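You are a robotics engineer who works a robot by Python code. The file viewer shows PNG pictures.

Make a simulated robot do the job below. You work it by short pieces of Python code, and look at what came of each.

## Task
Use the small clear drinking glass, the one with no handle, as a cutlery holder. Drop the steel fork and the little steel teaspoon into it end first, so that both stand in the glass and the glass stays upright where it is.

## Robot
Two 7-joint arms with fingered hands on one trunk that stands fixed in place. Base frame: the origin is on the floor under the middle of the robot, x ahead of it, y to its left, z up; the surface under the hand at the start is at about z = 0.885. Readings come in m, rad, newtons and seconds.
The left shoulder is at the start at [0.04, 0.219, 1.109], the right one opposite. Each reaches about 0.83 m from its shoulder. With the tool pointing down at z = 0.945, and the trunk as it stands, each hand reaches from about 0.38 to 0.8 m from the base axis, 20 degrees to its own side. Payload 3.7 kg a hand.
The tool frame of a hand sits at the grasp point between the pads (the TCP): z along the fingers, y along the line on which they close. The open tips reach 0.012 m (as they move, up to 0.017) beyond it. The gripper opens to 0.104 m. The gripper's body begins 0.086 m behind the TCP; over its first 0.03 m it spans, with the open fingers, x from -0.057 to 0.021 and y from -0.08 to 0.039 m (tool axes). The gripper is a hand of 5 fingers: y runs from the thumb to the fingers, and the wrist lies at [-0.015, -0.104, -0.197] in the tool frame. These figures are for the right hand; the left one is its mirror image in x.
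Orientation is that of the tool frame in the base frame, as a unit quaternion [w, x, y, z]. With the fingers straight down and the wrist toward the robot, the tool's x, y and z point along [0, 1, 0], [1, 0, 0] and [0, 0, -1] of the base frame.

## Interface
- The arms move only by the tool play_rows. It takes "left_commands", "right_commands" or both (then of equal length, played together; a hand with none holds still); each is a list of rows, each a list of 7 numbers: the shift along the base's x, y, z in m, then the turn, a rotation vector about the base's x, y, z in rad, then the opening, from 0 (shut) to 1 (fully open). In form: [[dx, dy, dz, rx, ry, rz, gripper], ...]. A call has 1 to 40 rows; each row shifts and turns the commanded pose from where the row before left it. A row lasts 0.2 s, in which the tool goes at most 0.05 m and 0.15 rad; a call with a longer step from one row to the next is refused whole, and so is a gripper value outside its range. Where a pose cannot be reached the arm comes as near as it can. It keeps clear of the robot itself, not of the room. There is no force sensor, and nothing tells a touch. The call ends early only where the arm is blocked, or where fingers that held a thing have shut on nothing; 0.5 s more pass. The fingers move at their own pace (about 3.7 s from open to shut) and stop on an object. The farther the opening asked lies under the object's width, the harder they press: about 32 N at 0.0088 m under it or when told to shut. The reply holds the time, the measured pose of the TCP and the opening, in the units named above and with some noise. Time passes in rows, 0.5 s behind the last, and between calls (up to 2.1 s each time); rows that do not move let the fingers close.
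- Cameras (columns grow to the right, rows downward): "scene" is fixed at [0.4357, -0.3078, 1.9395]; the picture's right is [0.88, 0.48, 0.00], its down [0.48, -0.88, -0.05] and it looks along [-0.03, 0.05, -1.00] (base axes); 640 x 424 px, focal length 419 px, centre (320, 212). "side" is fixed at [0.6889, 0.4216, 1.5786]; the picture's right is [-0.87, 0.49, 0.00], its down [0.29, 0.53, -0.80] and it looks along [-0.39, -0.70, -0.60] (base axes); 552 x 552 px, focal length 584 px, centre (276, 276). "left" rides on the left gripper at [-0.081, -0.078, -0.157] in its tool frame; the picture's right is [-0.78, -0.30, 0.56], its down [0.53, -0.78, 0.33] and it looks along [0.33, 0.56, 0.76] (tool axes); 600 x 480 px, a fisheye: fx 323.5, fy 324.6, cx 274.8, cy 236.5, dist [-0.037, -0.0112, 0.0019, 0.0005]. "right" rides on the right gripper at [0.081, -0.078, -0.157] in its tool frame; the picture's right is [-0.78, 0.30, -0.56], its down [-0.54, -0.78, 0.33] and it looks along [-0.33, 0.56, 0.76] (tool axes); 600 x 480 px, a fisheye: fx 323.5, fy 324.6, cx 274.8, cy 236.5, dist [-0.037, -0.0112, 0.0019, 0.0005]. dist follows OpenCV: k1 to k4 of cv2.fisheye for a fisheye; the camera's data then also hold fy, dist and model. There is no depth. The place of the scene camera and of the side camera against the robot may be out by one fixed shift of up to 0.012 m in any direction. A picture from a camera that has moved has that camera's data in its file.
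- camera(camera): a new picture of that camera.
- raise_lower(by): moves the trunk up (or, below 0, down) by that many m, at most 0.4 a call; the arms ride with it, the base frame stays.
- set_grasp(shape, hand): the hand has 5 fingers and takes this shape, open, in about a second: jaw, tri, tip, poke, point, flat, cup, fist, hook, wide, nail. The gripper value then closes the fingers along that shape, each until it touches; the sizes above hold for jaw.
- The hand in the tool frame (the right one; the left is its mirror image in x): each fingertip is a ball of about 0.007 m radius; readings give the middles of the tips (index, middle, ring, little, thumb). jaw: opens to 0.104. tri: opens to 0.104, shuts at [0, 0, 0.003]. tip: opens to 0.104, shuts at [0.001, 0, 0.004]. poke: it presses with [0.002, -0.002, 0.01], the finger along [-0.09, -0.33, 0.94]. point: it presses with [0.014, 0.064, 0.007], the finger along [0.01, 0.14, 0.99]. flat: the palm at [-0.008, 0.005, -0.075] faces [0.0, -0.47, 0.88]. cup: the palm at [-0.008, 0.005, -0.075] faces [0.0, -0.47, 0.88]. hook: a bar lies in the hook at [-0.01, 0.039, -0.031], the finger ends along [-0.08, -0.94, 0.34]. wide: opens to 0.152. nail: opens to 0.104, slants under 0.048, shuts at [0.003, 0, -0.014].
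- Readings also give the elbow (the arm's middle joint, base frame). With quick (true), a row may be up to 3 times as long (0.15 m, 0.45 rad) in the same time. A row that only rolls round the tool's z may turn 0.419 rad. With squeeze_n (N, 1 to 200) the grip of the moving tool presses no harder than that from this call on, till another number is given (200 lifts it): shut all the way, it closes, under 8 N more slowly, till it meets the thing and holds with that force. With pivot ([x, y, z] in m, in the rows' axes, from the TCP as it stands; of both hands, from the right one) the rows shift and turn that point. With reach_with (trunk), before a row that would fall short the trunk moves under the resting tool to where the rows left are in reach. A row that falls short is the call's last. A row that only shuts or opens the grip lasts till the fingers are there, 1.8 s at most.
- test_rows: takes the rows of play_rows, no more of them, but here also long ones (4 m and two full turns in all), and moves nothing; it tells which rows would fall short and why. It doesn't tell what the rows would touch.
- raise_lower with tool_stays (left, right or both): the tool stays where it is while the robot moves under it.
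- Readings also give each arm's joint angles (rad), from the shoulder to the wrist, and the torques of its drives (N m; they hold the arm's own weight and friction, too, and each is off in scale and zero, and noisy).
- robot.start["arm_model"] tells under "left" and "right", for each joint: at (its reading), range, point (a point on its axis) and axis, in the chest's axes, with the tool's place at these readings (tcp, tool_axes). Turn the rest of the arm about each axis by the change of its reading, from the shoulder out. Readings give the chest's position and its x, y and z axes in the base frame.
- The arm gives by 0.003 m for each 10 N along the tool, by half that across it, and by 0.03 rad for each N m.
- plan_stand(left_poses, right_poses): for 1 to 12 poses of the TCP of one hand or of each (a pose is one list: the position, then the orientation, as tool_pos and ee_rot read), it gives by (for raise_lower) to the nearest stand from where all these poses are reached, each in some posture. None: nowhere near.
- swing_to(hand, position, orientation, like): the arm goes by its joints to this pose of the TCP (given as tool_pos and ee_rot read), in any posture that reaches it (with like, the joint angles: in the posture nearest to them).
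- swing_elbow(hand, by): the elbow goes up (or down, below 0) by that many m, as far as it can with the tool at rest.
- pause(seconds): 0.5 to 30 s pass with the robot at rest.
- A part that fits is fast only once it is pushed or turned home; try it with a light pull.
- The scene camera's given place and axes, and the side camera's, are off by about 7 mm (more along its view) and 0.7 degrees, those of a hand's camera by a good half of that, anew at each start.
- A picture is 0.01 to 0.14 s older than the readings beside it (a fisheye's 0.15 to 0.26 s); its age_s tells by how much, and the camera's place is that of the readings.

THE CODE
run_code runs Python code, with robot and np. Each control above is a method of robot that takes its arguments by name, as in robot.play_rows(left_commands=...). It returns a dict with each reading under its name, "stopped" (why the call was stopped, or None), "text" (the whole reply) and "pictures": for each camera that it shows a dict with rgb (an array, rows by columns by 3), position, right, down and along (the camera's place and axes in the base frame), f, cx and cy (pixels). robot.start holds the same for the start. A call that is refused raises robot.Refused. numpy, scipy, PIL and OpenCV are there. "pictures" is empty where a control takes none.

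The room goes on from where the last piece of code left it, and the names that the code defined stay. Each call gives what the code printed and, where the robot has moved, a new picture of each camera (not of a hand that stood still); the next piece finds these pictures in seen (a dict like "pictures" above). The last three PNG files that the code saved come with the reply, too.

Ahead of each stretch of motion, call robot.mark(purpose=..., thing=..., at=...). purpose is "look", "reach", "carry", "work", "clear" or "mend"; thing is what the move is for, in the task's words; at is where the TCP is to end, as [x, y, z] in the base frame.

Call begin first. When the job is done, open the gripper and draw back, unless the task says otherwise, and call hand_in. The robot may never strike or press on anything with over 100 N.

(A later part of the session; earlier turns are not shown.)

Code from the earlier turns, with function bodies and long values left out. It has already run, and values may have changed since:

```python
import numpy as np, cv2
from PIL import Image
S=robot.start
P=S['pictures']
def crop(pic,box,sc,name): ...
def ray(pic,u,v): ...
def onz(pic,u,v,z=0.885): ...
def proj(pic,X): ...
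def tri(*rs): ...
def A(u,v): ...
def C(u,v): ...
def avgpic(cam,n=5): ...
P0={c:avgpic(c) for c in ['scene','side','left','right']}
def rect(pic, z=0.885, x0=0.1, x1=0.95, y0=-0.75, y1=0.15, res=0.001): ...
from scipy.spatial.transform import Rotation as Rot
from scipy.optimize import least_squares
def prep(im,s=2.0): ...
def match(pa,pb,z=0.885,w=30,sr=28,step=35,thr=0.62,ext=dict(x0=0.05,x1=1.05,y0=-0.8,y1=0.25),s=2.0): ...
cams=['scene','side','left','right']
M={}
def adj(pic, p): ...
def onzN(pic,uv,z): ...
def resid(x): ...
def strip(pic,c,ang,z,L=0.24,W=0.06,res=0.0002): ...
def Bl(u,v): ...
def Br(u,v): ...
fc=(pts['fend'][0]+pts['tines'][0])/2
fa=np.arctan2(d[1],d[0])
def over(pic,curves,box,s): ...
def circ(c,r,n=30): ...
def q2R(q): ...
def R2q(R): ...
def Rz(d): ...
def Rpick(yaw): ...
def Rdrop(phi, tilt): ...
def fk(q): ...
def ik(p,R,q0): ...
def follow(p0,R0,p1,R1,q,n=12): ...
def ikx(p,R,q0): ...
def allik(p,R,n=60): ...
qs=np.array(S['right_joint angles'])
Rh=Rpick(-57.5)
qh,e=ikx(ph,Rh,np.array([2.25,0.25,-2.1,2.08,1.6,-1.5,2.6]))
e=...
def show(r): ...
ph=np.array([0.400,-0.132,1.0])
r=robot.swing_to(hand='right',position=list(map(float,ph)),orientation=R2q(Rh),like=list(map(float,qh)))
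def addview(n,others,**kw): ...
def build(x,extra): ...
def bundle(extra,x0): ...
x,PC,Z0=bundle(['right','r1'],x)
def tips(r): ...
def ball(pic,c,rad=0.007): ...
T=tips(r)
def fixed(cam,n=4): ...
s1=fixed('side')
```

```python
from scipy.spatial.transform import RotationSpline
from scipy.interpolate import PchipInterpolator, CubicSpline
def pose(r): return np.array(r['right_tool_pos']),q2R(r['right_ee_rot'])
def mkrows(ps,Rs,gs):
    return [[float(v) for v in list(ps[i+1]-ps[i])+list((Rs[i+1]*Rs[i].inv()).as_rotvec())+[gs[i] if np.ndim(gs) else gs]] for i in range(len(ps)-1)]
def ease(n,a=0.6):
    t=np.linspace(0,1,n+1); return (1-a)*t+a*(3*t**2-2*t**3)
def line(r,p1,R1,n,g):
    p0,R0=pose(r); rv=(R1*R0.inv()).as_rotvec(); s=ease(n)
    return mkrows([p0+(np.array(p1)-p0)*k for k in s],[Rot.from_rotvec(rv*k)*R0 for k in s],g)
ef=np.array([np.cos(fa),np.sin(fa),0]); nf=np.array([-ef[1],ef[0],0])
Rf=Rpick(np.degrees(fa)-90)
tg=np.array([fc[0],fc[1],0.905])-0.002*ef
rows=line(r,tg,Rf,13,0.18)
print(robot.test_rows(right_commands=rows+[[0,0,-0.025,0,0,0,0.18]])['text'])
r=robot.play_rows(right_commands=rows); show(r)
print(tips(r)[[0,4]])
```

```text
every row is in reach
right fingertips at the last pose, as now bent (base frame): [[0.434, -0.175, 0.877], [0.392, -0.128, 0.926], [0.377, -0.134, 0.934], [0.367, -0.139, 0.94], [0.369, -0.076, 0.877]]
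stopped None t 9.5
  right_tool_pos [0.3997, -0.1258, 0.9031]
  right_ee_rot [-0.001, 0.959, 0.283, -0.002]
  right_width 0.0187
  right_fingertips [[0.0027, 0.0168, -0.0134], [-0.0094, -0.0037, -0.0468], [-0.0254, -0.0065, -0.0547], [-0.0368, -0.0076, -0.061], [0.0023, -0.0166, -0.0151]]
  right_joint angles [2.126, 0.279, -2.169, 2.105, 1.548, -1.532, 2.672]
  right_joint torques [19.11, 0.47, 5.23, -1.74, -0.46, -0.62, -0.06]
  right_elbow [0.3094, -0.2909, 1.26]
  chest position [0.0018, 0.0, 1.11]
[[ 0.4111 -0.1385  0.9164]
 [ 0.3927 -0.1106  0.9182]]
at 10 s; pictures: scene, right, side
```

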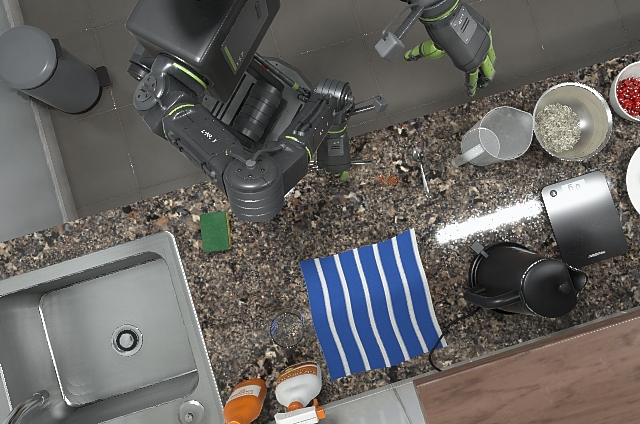

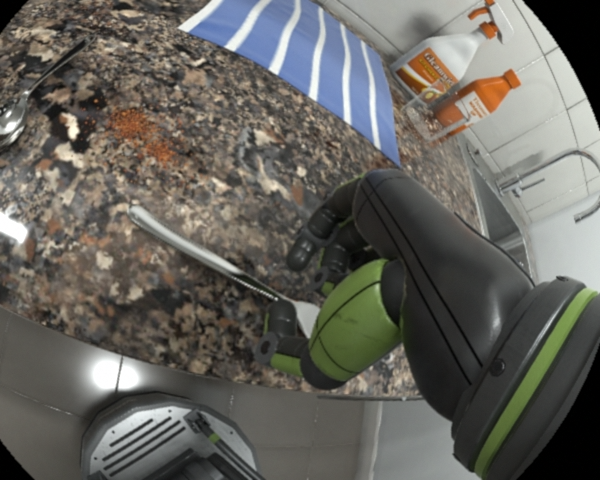

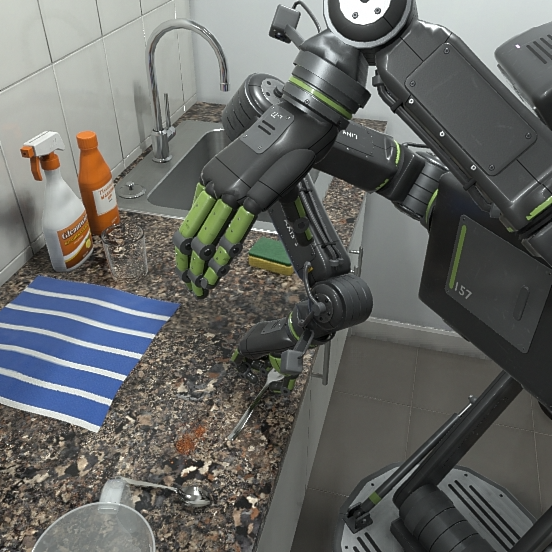

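```python
P0['r2']=avgpic('right')
addview('r2',['scene','side','left','r1'],step=25,w=24,s=1.5)
x,PC,Z0=bundle(['right','r1','r2'],x); print(Z0)
rc=robot.camera(camera='right'); print(rc.keys()); 
if 'right_tool_pos' in rc: show(rc)
Image.fromarray(np.vstack([strip(PC[c],fc,fa,Z0+0.008) for c in ['scene','side','left','r1','r2']])).save('a.png')
T=tips(r)
Image.fromarray(over(PC['r2'],[ball(PC['r2'],T[0]),ball(PC['r2'],T[4])],(200,190,380,390),6)).save('b.png')
s1=fixed('side')
Image.fromarray(over(s1,[ball(s1,T[0]),ball(s1,T[4])],(215,335,315,435),10)).save('c.png')
```

```text
scene r2 164
side r2 109
left r2 141
r1 r2 178
[[ 0.0006 -0.0001 -0.0096 -0.0014  0.0067  0.0089]
 [-0.0001  0.0013  0.0019  0.0008  0.0086  0.0039]
 [-0.0024 -0.0001 -0.0046 -0.0053 -0.0009 -0.0071]
 [-0.0048  0.0041 -0.     -0.0022 -0.002   0.0064]] [-0.0023  0.0012  0.0003  0.0043] 
 [[ 0.0001  0.0001 -0.      0.0003 -0.0013  0.0003]
 [-0.0009  0.      0.0014  0.0006  0.0013 -0.0005]
 [ 0.0008 -0.     -0.0013 -0.001  -0.      0.0006]] med 0.2860738753835157
sd [0.0012 0.0009 0.0013 0.0014 0.0009 0.0018 0.0018]
0.8827447937757787
dict_keys(['stopped', 'text', 'taken', 'pictures'])
at 10 s; pictures: a.png, b.png, c.png
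```

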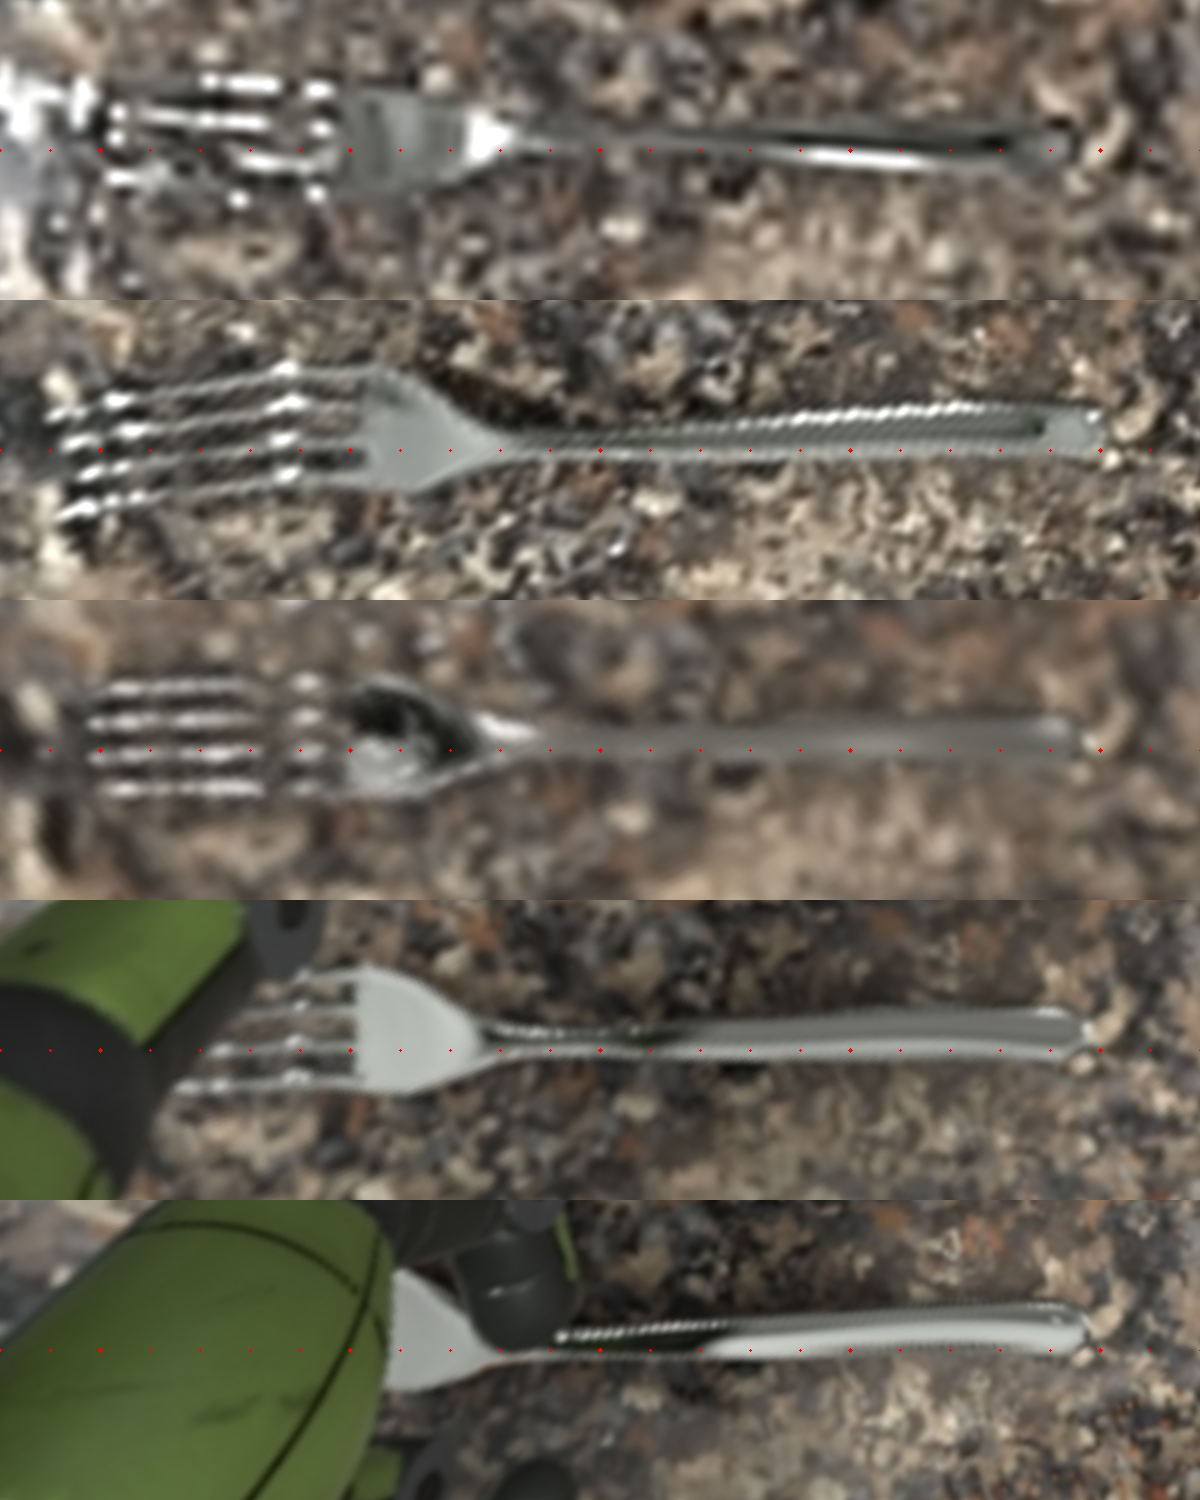

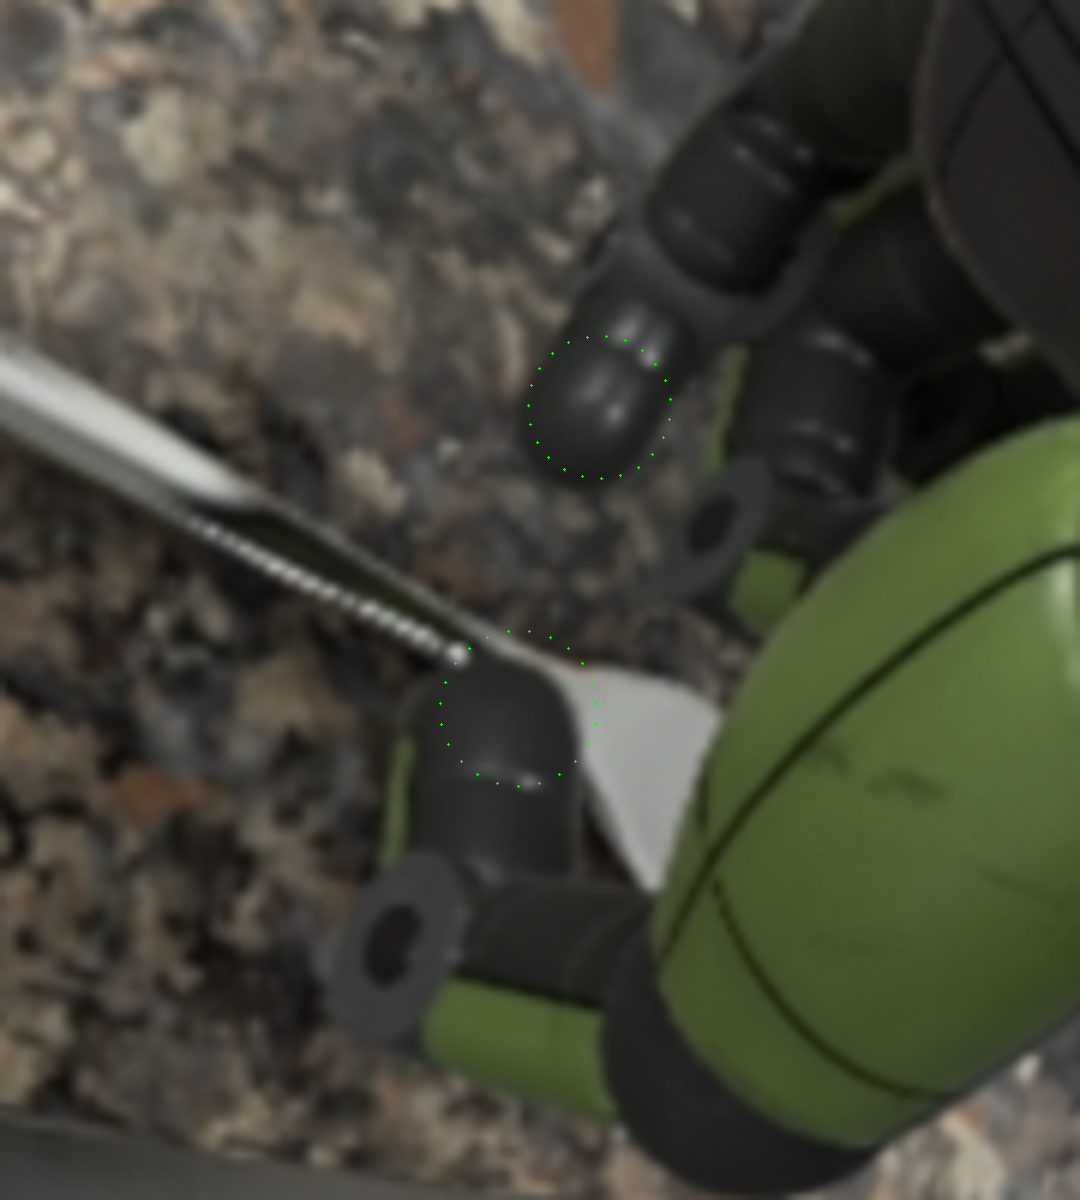

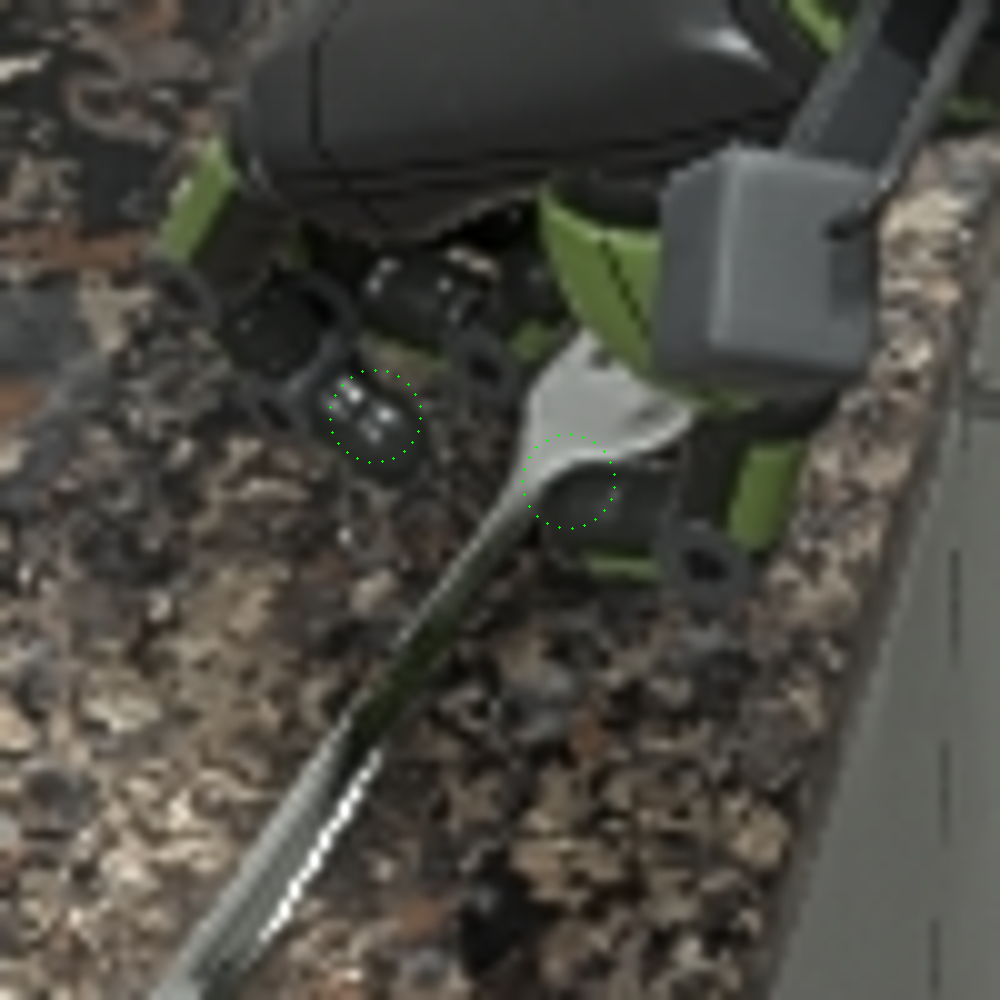

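```python
# camera-in-tool from the start
pS,RS=pose(S); c=P['right']; Rc=Rot.from_matrix(np.stack([c['right'],c['down'],c['along']],1))
Rct=RS.inv()*Rc; pct=RS.inv().apply(c['position']-pS); print(pct)
pct=np.array([0.081,-0.078,-0.157])
def tcp_from(c):
    R=Rot.from_matrix(np.stack([c['right'],c['down'],c['along']],1))*Rct.inv(); return c['position']-R.apply(pct),R
for n in ['right','r1','r2']:
    p,R=tcp_from(P0[n]); print(n,p,np.round(R2q(R),4))
for i in range(3):
    c=robot.camera(camera='right'); print(c['taken'],c['pictures']['right']['position'])
print(r['pictures'].keys())
tipobs=[('r1',[0.0013,0.0577,0.0026],(200+518/5-.5,170+245/5-.5)),('r1',[0.0002,-0.059,0.0017],(200+222/5-.5,170+1095/5-.5)),('r2',[0.0027,0.0168,-0.0134],(200+593/6-.5,190+418/6-.5)),('r2',[0.0023,-0.0166,-0.0151],(200+497/6-.5,190+735/6-.5))]
def bundle(extra,x0,sp=.001,sr=.002):
    def resid(x):
        pc=build(x,extra); z=0.885+x[24]; r=[]
        for (a,b),m in M.items():
            if len(m): r.append(((onzN(pc[a],m[:,0],z)-onzN(pc[b],m[:,1],z))[:,:2]/0.0005).ravel())
        r=np.concatenate(r); r=np.sign(r)*np.sqrt(np.log1p(r**2))
        t=[]
        for n,X,uv in tipobs:
            p,R=tcp_from(P0[n]); t+=list((proj(adj(P0[n],x[18:24]),p+R.apply(X))[0]-uv)/2.0)
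        sig=np.array([.004,.004,.006,.007,.007,.007]*2+[.0025,.0025,.003,.0045,.0045,.0045]*2+[.003]+[.005]*3+([sp]*3+[sr]*3)*len(extra))
        return np.concatenate([r,t,x/sig])
    n=28+6*len(extra); xx=np.zeros(n); xx[:28]=x0[:28]
    sol=least_squares(resid,xx,x_scale=0.003); x=sol.x
    print(x[:24].reshape(4,6),x[24:28],'\n',x[28:].reshape(-1,6),'med',np.median(np.abs(sol.fun[:-n])),'tips',sol.fun[-n-2*len(tipobs):-n])
    print('sd',np.sqrt(np.diag(np.linalg.inv(sol.jac.T@sol.jac)))[18:25])
    return x,build(x,extra),0.885+x[24]
x,PC,Z0=bundle(['right','r1','r2'],x); print(Z0)
def true_tcp(n): return tcp_from(adj(PC[n],-x[18:24]))
p,R=true_tcp('r2'); mid=p+R.apply([0.0025,0,-0.014]); print(p,'mid s,t,h',(mid-fc)@ef,(mid-fc)@nf,mid[2]-Z0)
Image.fromarray(np.vstack([strip(PC[c],fc,fa,Z0+0.008,L=0.12,W=0.03,res=0.0001) for c in ['scene','side','left','r1','r2']])).save('a.png')
```

```text
[ 0.0816 -0.078  -0.1588]
right [ 0.2672 -0.3327  1.2336] [0.     0.7081 0.7061 0.001 ]
r1 [ 0.4002 -0.1309  1.0001] [ 0.0009 -0.9607 -0.2775 -0.0006]
r2 [ 0.4012 -0.1254  0.9031] [ 0.0001 -0.9595 -0.2818  0.0005]
 [ 0.4273 -0.016   1.0601]
 [ 0.4273 -0.016   1.0601]
 [ 0.4273 -0.016   1.0601]
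dict_keys([])
[[ 0.0029 -0.0009 -0.0042 -0.001   0.0058  0.0087]
 [-0.0008 -0.001   0.0078  0.0009  0.0083  0.0038]
 [ 0.0011 -0.0016 -0.0021 -0.0056 -0.0005 -0.0073]
 [-0.0035  0.0019  0.0029 -0.002  -0.0021  0.0058]] [ 0.0002  0.0019 -0.0019  0.0009] 
 [[-0.0009  0.0006  0.0016 -0.0001 -0.0015  0.0006]
 [-0.0009  0.0002  0.001   0.0008  0.0016 -0.    ]
 [ 0.0016 -0.0003 -0.0026 -0.0012  0.      0.0008]] med 0.2849885899715964 tips [-1.3709  0.0284  0.5067 -0.7232 -0.3485  0.5127  0.5245 -0.0779]
sd [0.0006 0.0007 0.0013 0.0016 0.0013 0.0019 0.0013]
0.885193876315968
[ 0.4004 -0.1248  0.906 ] mid s,t,h 0.0006198551736590019 0.001728067266432699 0.03484582671654035
at 10 s; pictures: a.png
```

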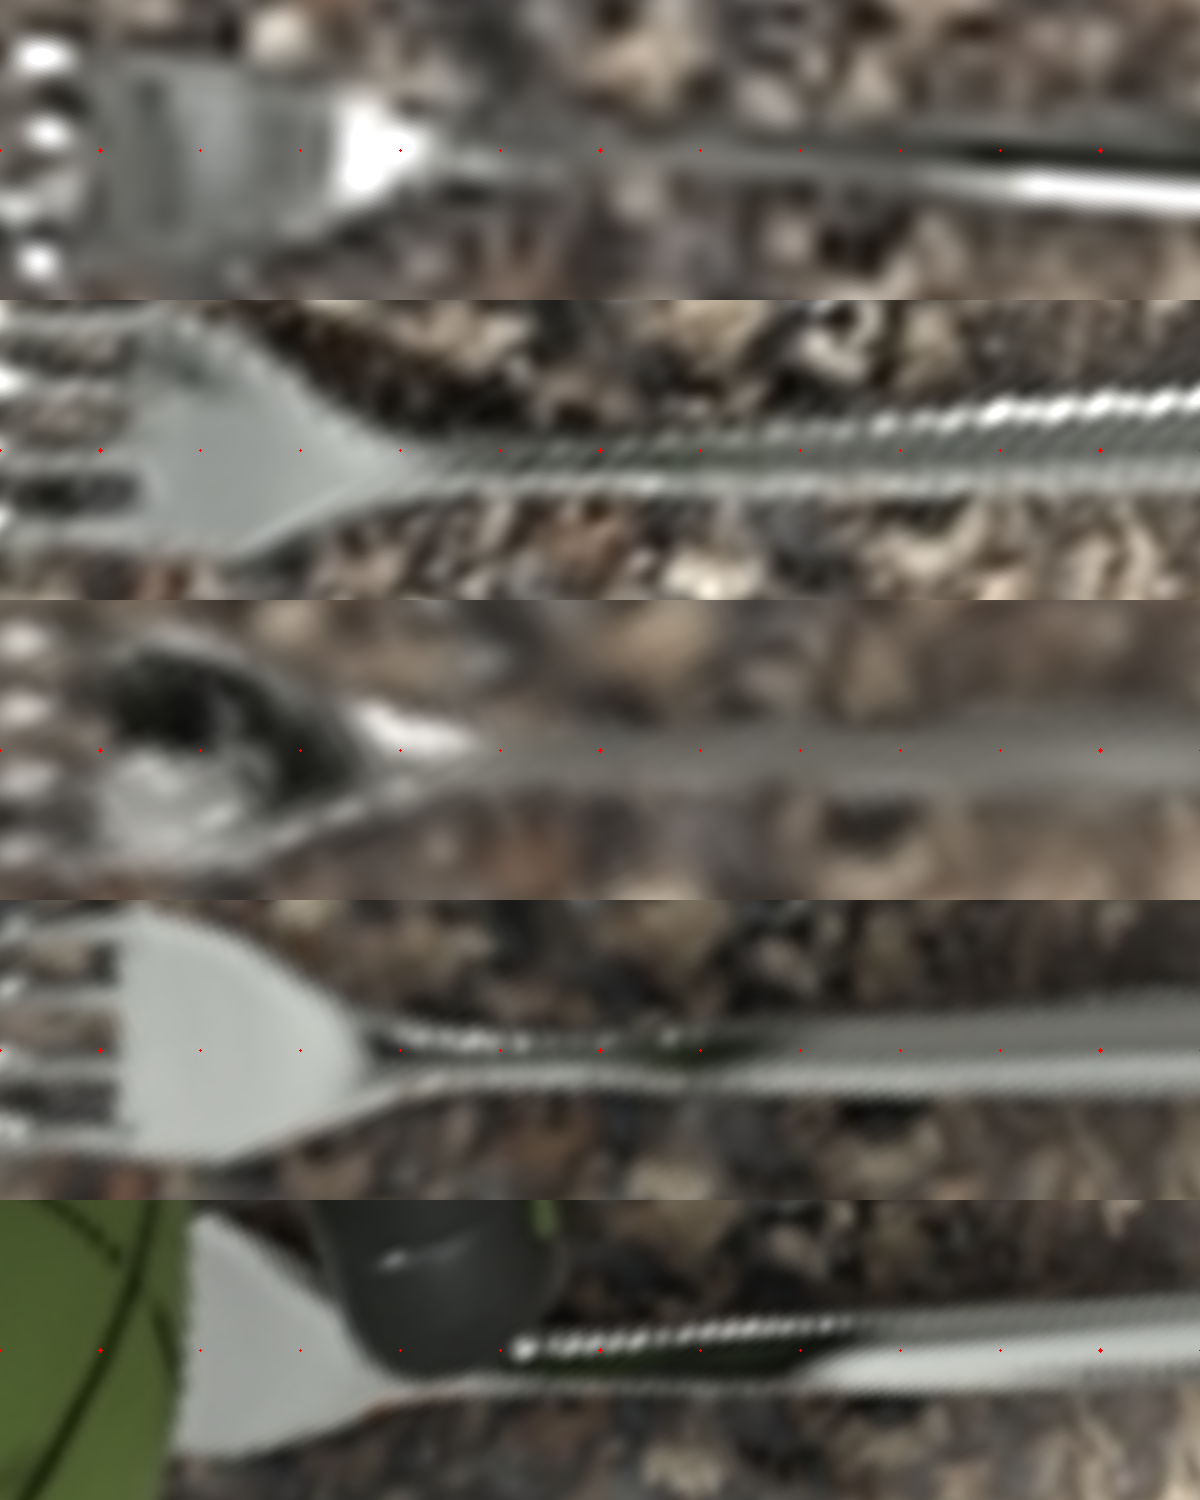

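```python
def rel(d,n,g,rv=(0,0,0)):
    s=np.diff(ease(n)); return [[float(v) for v in list(np.array(d)*k)+list(np.array(rv)*k)+[g]] for k in s]
d=-0.0022*nf+0.001*ef
rows=[[d[0]/2,d[1]/2,-0.008,0,0,0,0.18],[d[0]/2,d[1]/2,-0.009,0,0,0,0.18],[0,0,-0.0055,0,0,0,0.18],[0,0,-0.0025,0,0,0,0.18]]
r=robot.play_rows(right_commands=rows); show(r)
P0['r3']=avgpic('right')
def locate(n,refs,**kw):
    # pose of hand view n against the fitted views
    pn=adj(P0[n],x[18:24]); ms={o:match(PC[o],pn,z=Z0,**kw) for o in refs}
    def f(y):
        q=adj(P0[n],x[18:24]+y)
        r=np.concatenate([((onzN(PC[o],m[:,0],Z0)-onzN(q,m[:,1],Z0))[:,:2]/0.0005).ravel() for o,m in ms.items() if len(m)])
        return np.concatenate([np.sign(r)*np.sqrt(np.log1p(r**2)),y/np.array([.0015]*3+[.003]*3)])
    y=least_squares(f,np.zeros(6),x_scale=.002).x; print(n,{o:len(m) for o,m in ms.items()},y)
    PC[n]=adj(P0[n],x[18:24]+y); return ms
locate('r3',['scene','side','r1','r2'],step=25,w=24,s=1.5,sr=10)
p,R=true_tcp('r3'); mid=p+R.apply([0.0025,0,-0.014]); print(p,'mid s,t,h',(mid-fc)@ef,(mid-fc)@nf,mid[2]-Z0)
T=p+R.apply(np.array(r['right_fingertips']))
Image.fromarray(over(PC['r3'],[ball(PC['r3'],T[0]),ball(PC['r3'],T[4])],(200,190,380,390),6)).save('b.png')
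s1=fixed('side')
Image.fromarray(over(s1,[ball(s1,T[0]),ball(s1,T[4])],(215,335,315,435),10)).save('c.png')
```

```text
stopped None t 10.6
  right_tool_pos [0.4035, -0.129, 0.878]
  right_ee_rot [0.0, 0.959, 0.283, -0.001]
  right_width 0.0187
  right_fingertips [[0.0027, 0.0168, -0.0134], [-0.0094, -0.0037, -0.0468], [-0.0254, -0.0065, -0.0547], [-0.0368, -0.0076, -0.061], [0.0019, -0.018, -0.0149]]
  right_joint angles [2.07, 0.267, -2.204, 2.093, 1.489, -1.51, 2.702]
  right_joint torques [19.09, 1.05, 5.15, -1.23, -0.49, -0.57, -0.1]
  right_elbow [0.3181, -0.2866, 1.2501]
  chest position [0.0018, 0.0001, 1.11]
r3 {'scene': 110, 'side': 82, 'r1': 98, 'r2': 138} [-0.001   0.0023 -0.0016 -0.0014 -0.0012  0.003 ]
[ 0.4031 -0.1262  0.8805] mid s,t,h 0.00210625395749241 -0.0009240978921199706 0.009255520128819583
at 11 s; pictures: scene, right, side, b.png, c.png
```

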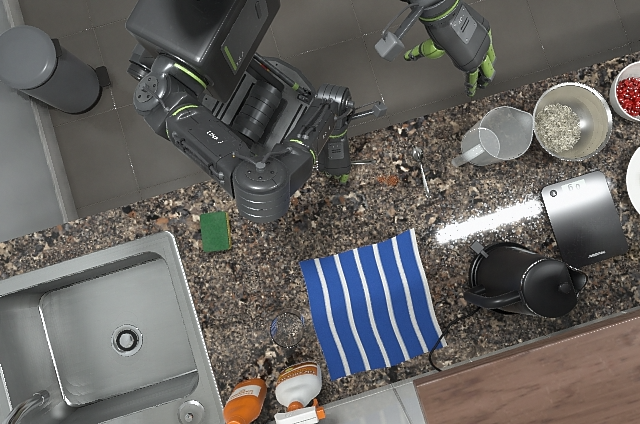

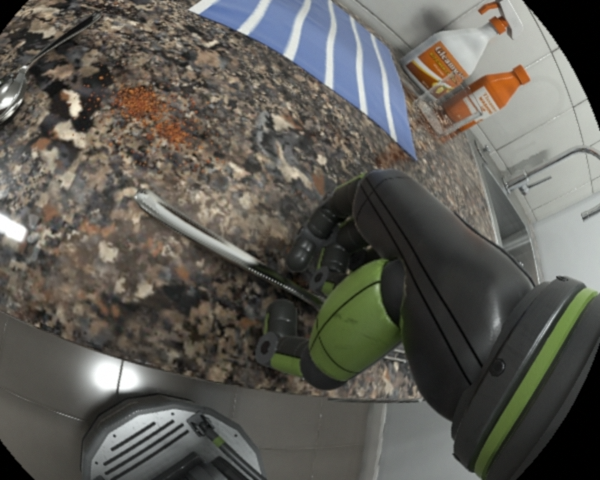

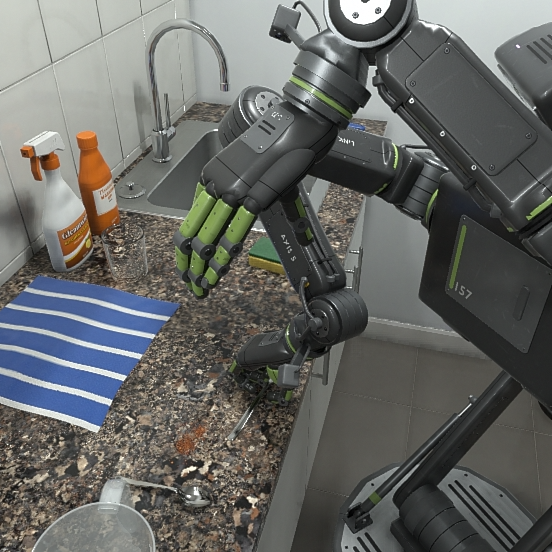

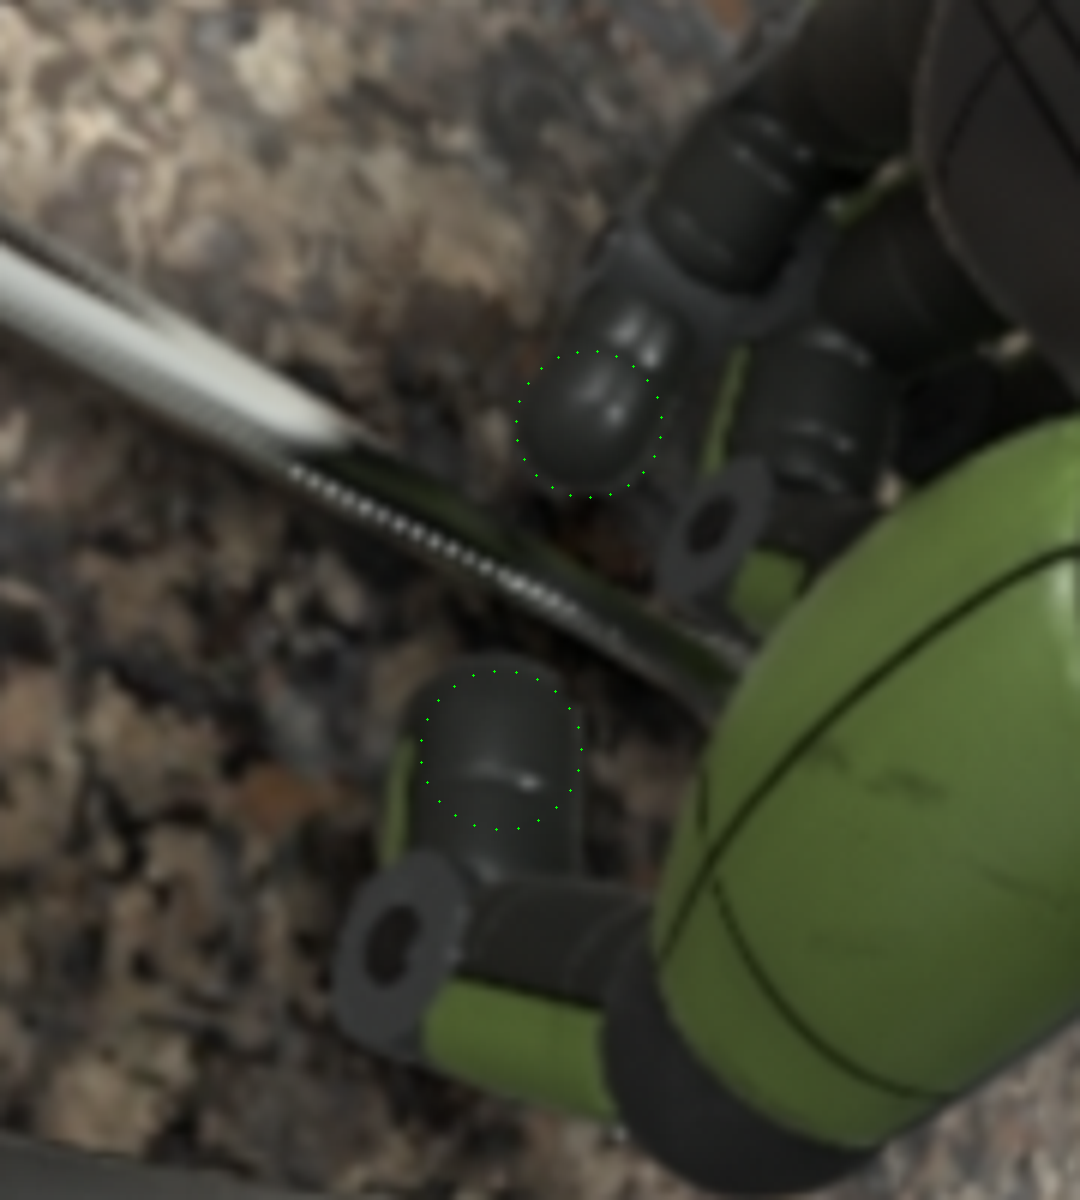

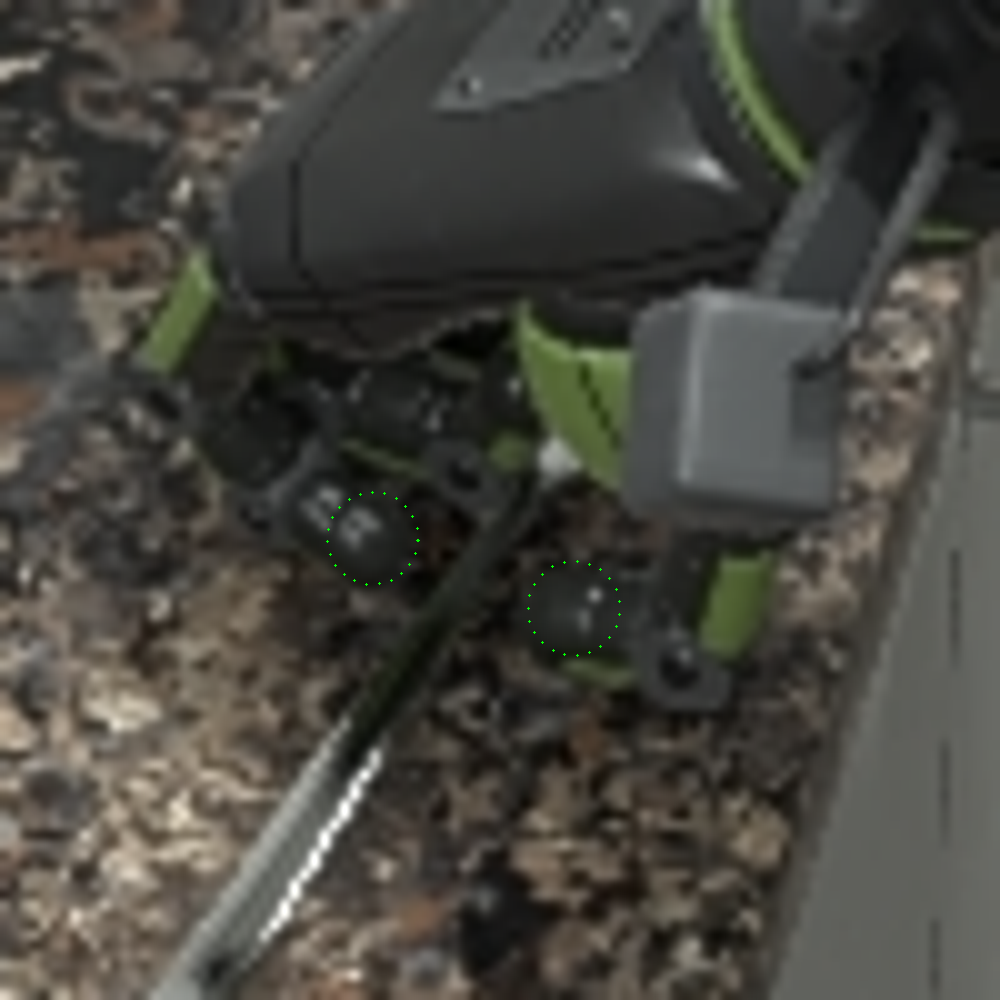

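```python
r=robot.play_rows(right_commands=[[0,0,0,0,0,0,0.0]],squeeze_n=7); show(r)
c=avgpic('right',3); crop(c,(200,190,380,390),6,'b.png')
```

```text
stopped None t 12.1
  right_tool_pos [0.4037, -0.1291, 0.8781]
  right_ee_rot [0.0, 0.959, 0.283, -0.001]
  right_width 0.0038
  right_fingertips [[0.0035, 0.0054, -0.0143], [-0.009, -0.0043, -0.0519], [-0.025, -0.0075, -0.06], [-0.037, -0.008, -0.0663], [0.0033, -0.0112, -0.0161]]
  right_joint angles [2.072, 0.267, -2.204, 2.093, 1.489, -1.51, 2.702]
  right_joint torques [19.35, 0.69, 5.34, -1.08, -0.38, -0.64, -0.08]
  right_elbow [0.3181, -0.2866, 1.2501]
  chest position [0.0018, 0.0, 1.11]
at 12 s; pictures: scene, right, side, b.png
```

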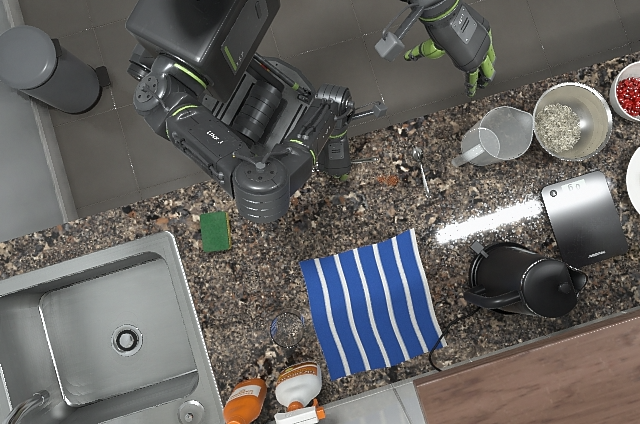

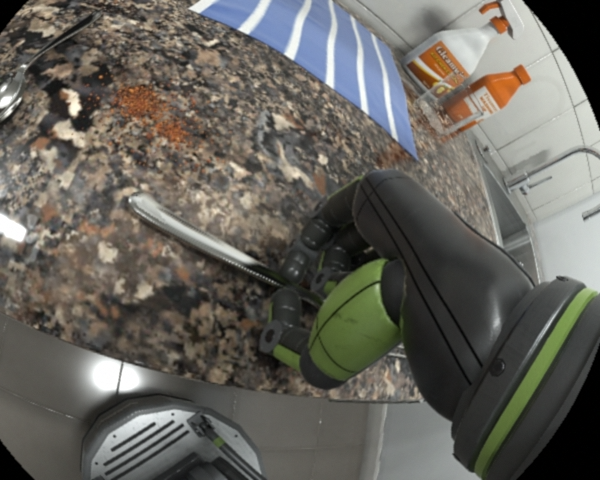

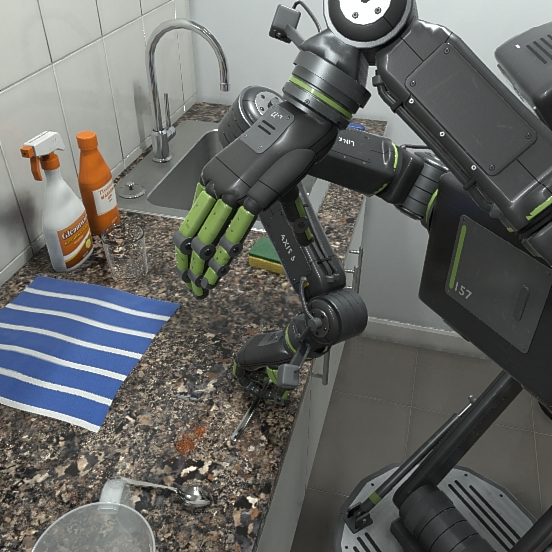

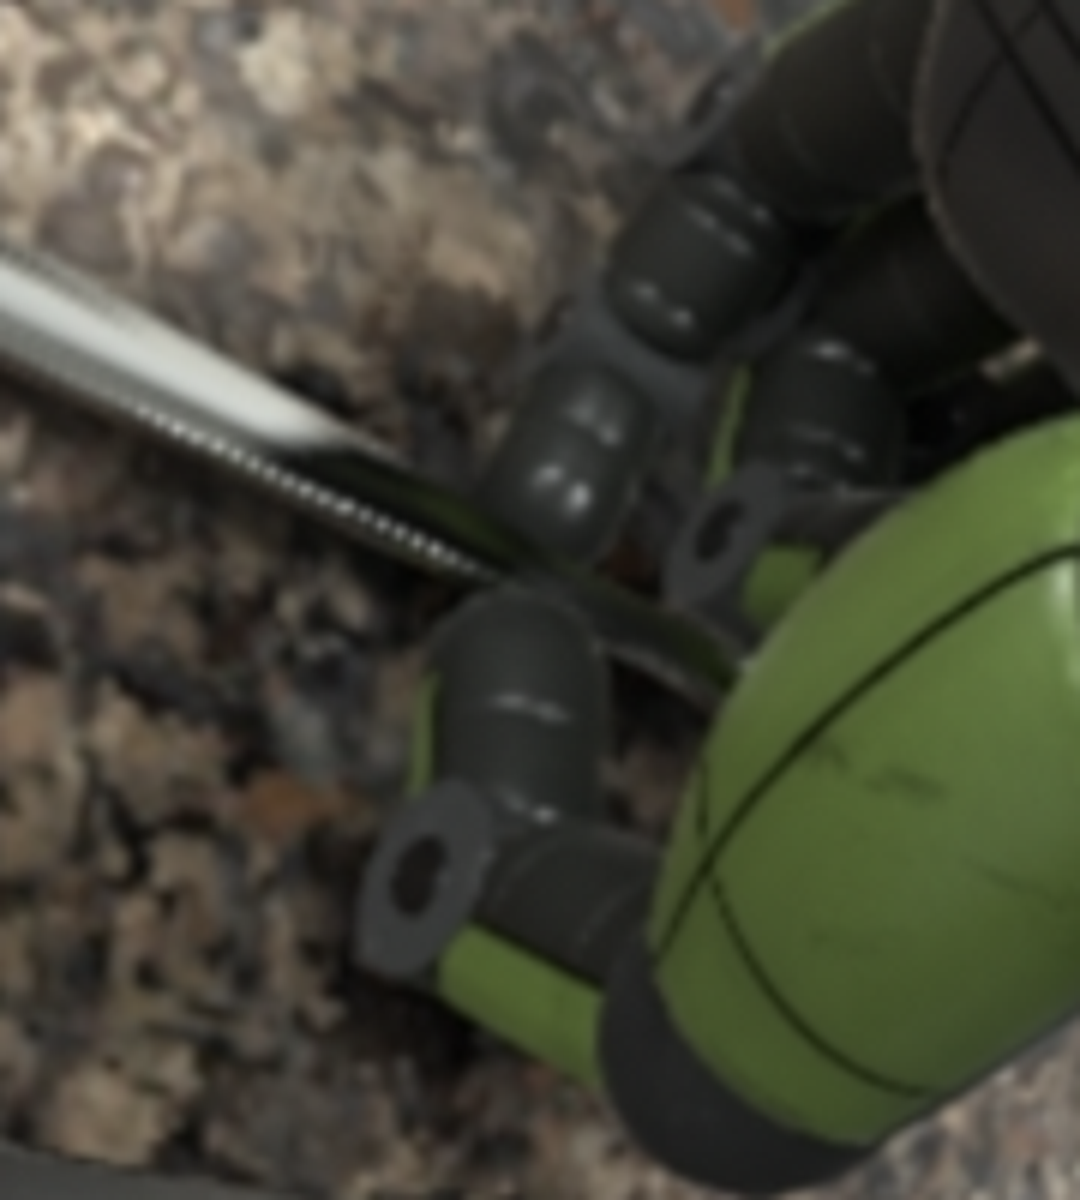

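```python
c_prev=c
robot.mark(purpose='carry',thing='steel fork',at=[0.51,-0.54,1.0])
r=robot.play_rows(right_commands=[[0,0,0.005,0,0,0,0]]+[[0,0,0.008,0,0,0,0.0]]*4); show(r)
c=avgpic('right',3); crop(c,(100,160,420,400),4,'b.png')
s1=fixed('side'); crop(s1,(205,320,335,450),8,'c.png')
```

```text
stopped None t 13.5
  right_tool_pos [0.4031, -0.1265, 0.9165]
  right_ee_rot [0.0, 0.959, 0.283, 0.0]
  right_width 0.0024
  right_fingertips [[0.0035, 0.0054, -0.0143], [-0.0083, -0.0017, -0.0576], [-0.0249, -0.0052, -0.0651], [-0.0366, -0.006, -0.0706], [0.002, -0.0112, -0.0159]]
  right_joint angles [2.145, 0.3, -2.145, 2.101, 1.564, -1.553, 2.639]
  right_joint torques [18.76, 0.82, 5.61, -1.87, -0.47, -0.68, -0.08]
  right_elbow [0.3025, -0.2964, 1.2656]
  chest position [0.0016, 0.0, 1.11]
at 14 s; pictures: scene, right, side, b.png, c.png
```

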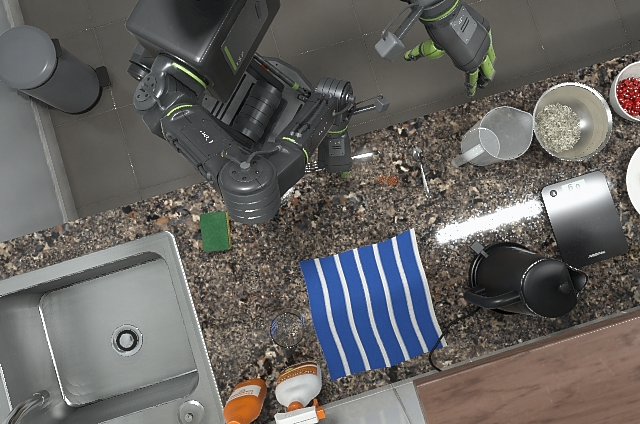

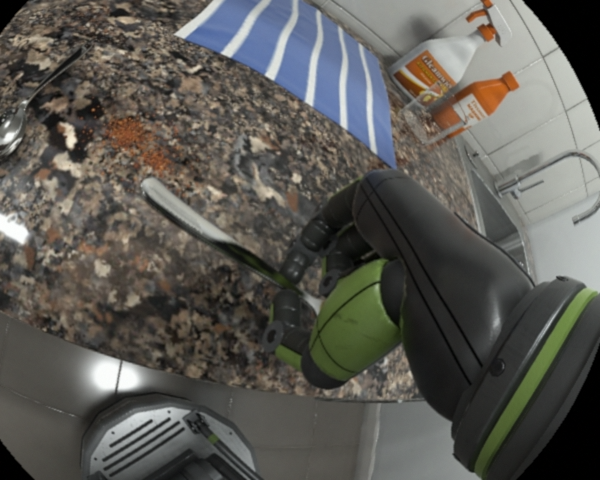

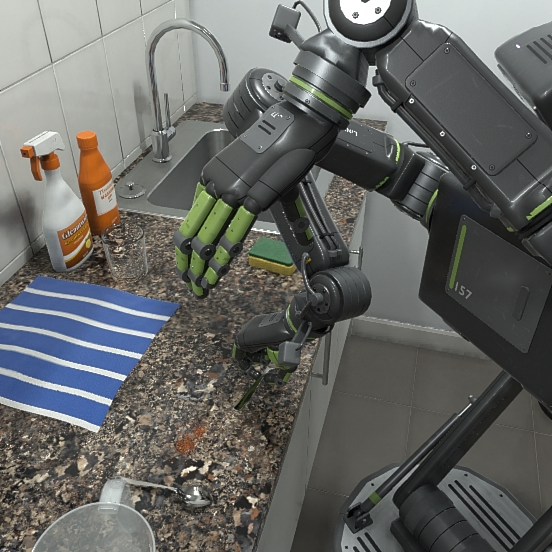

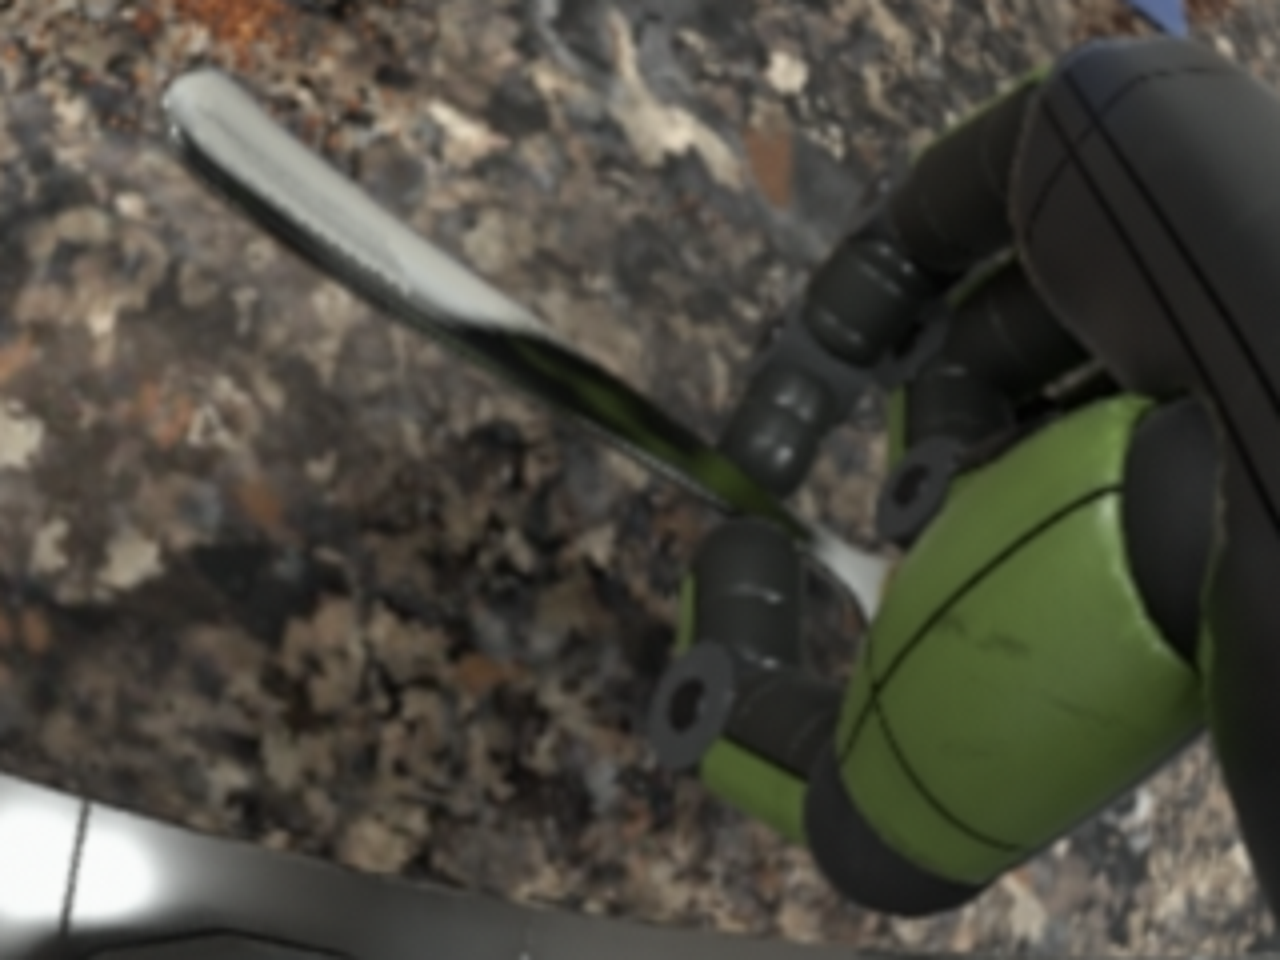

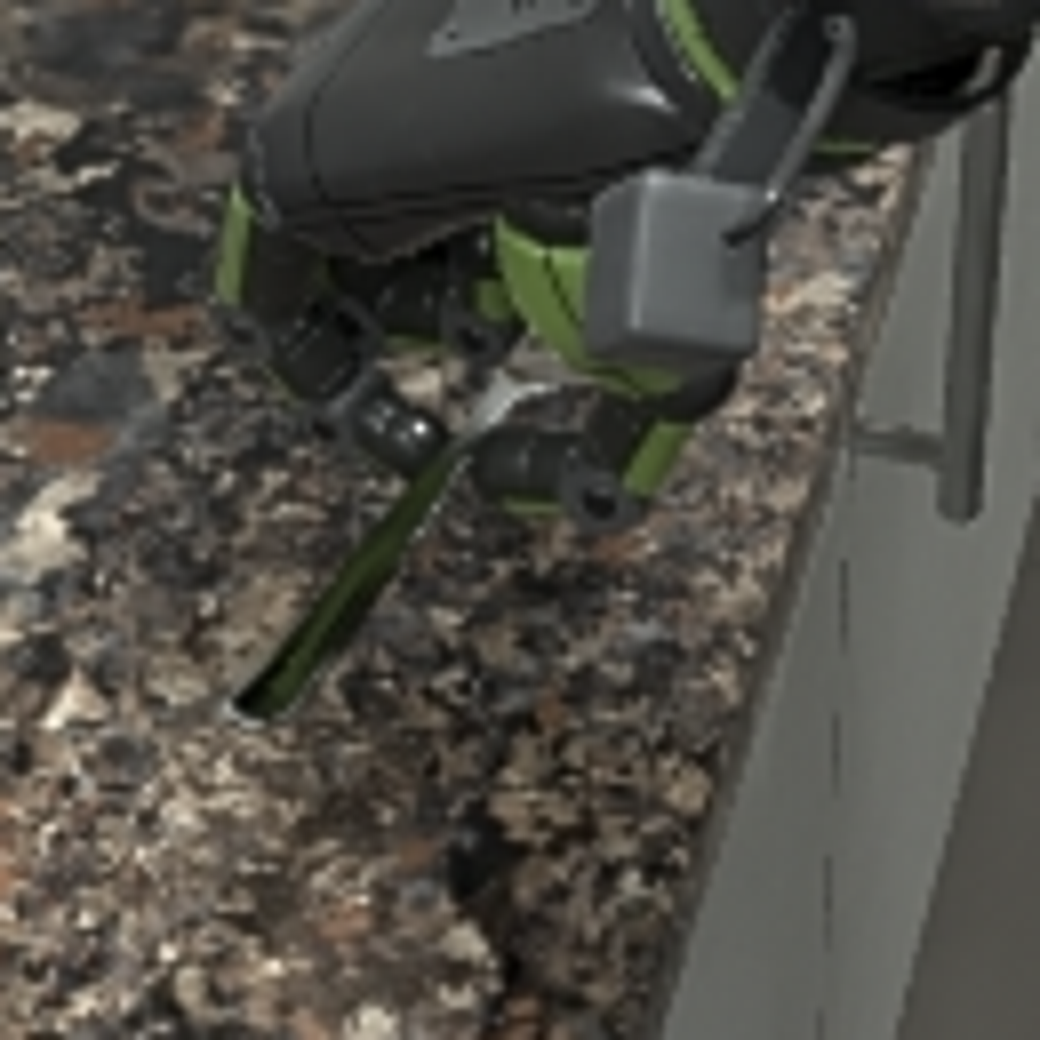

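```python
P0['r4']=c; locate('r4',['scene','side','r1','r2'],step=25,w=24,s=1.5,sr=10)
s2=fixed('scene'); crop(s2,(290,125,400,200),10,'a.png')
p,R=true_tcp('r4'); print(p)
E,e=tri(ray(PC['r4'],100+178/4-.5,160+85/4-.5),ray(s1,205+245/8-.5,320+720/8-.5),ray(s2,373.5,153.5)); print(E,e,'tool',R.inv().apply(E-p))
c2=avgpic('right',3); crop(c2,(100,160,420,400),4,'b.png')
```

```text
r4 {'scene': 84, 'side': 83, 'r1': 92, 'r2': 86} [-0.0028  0.0016  0.0016 -0.     -0.0008  0.0014]
[ 0.4025 -0.1266  0.9125]
[ 0.4731 -0.072   0.947 ] [np.float64(0.006058248109023), np.float64(0.0010952005606803923), np.float64(0.0061756266201082105)] tool [ 0.0889 -0.0078 -0.0344]
at 14 s; pictures: a.png, b.png
```

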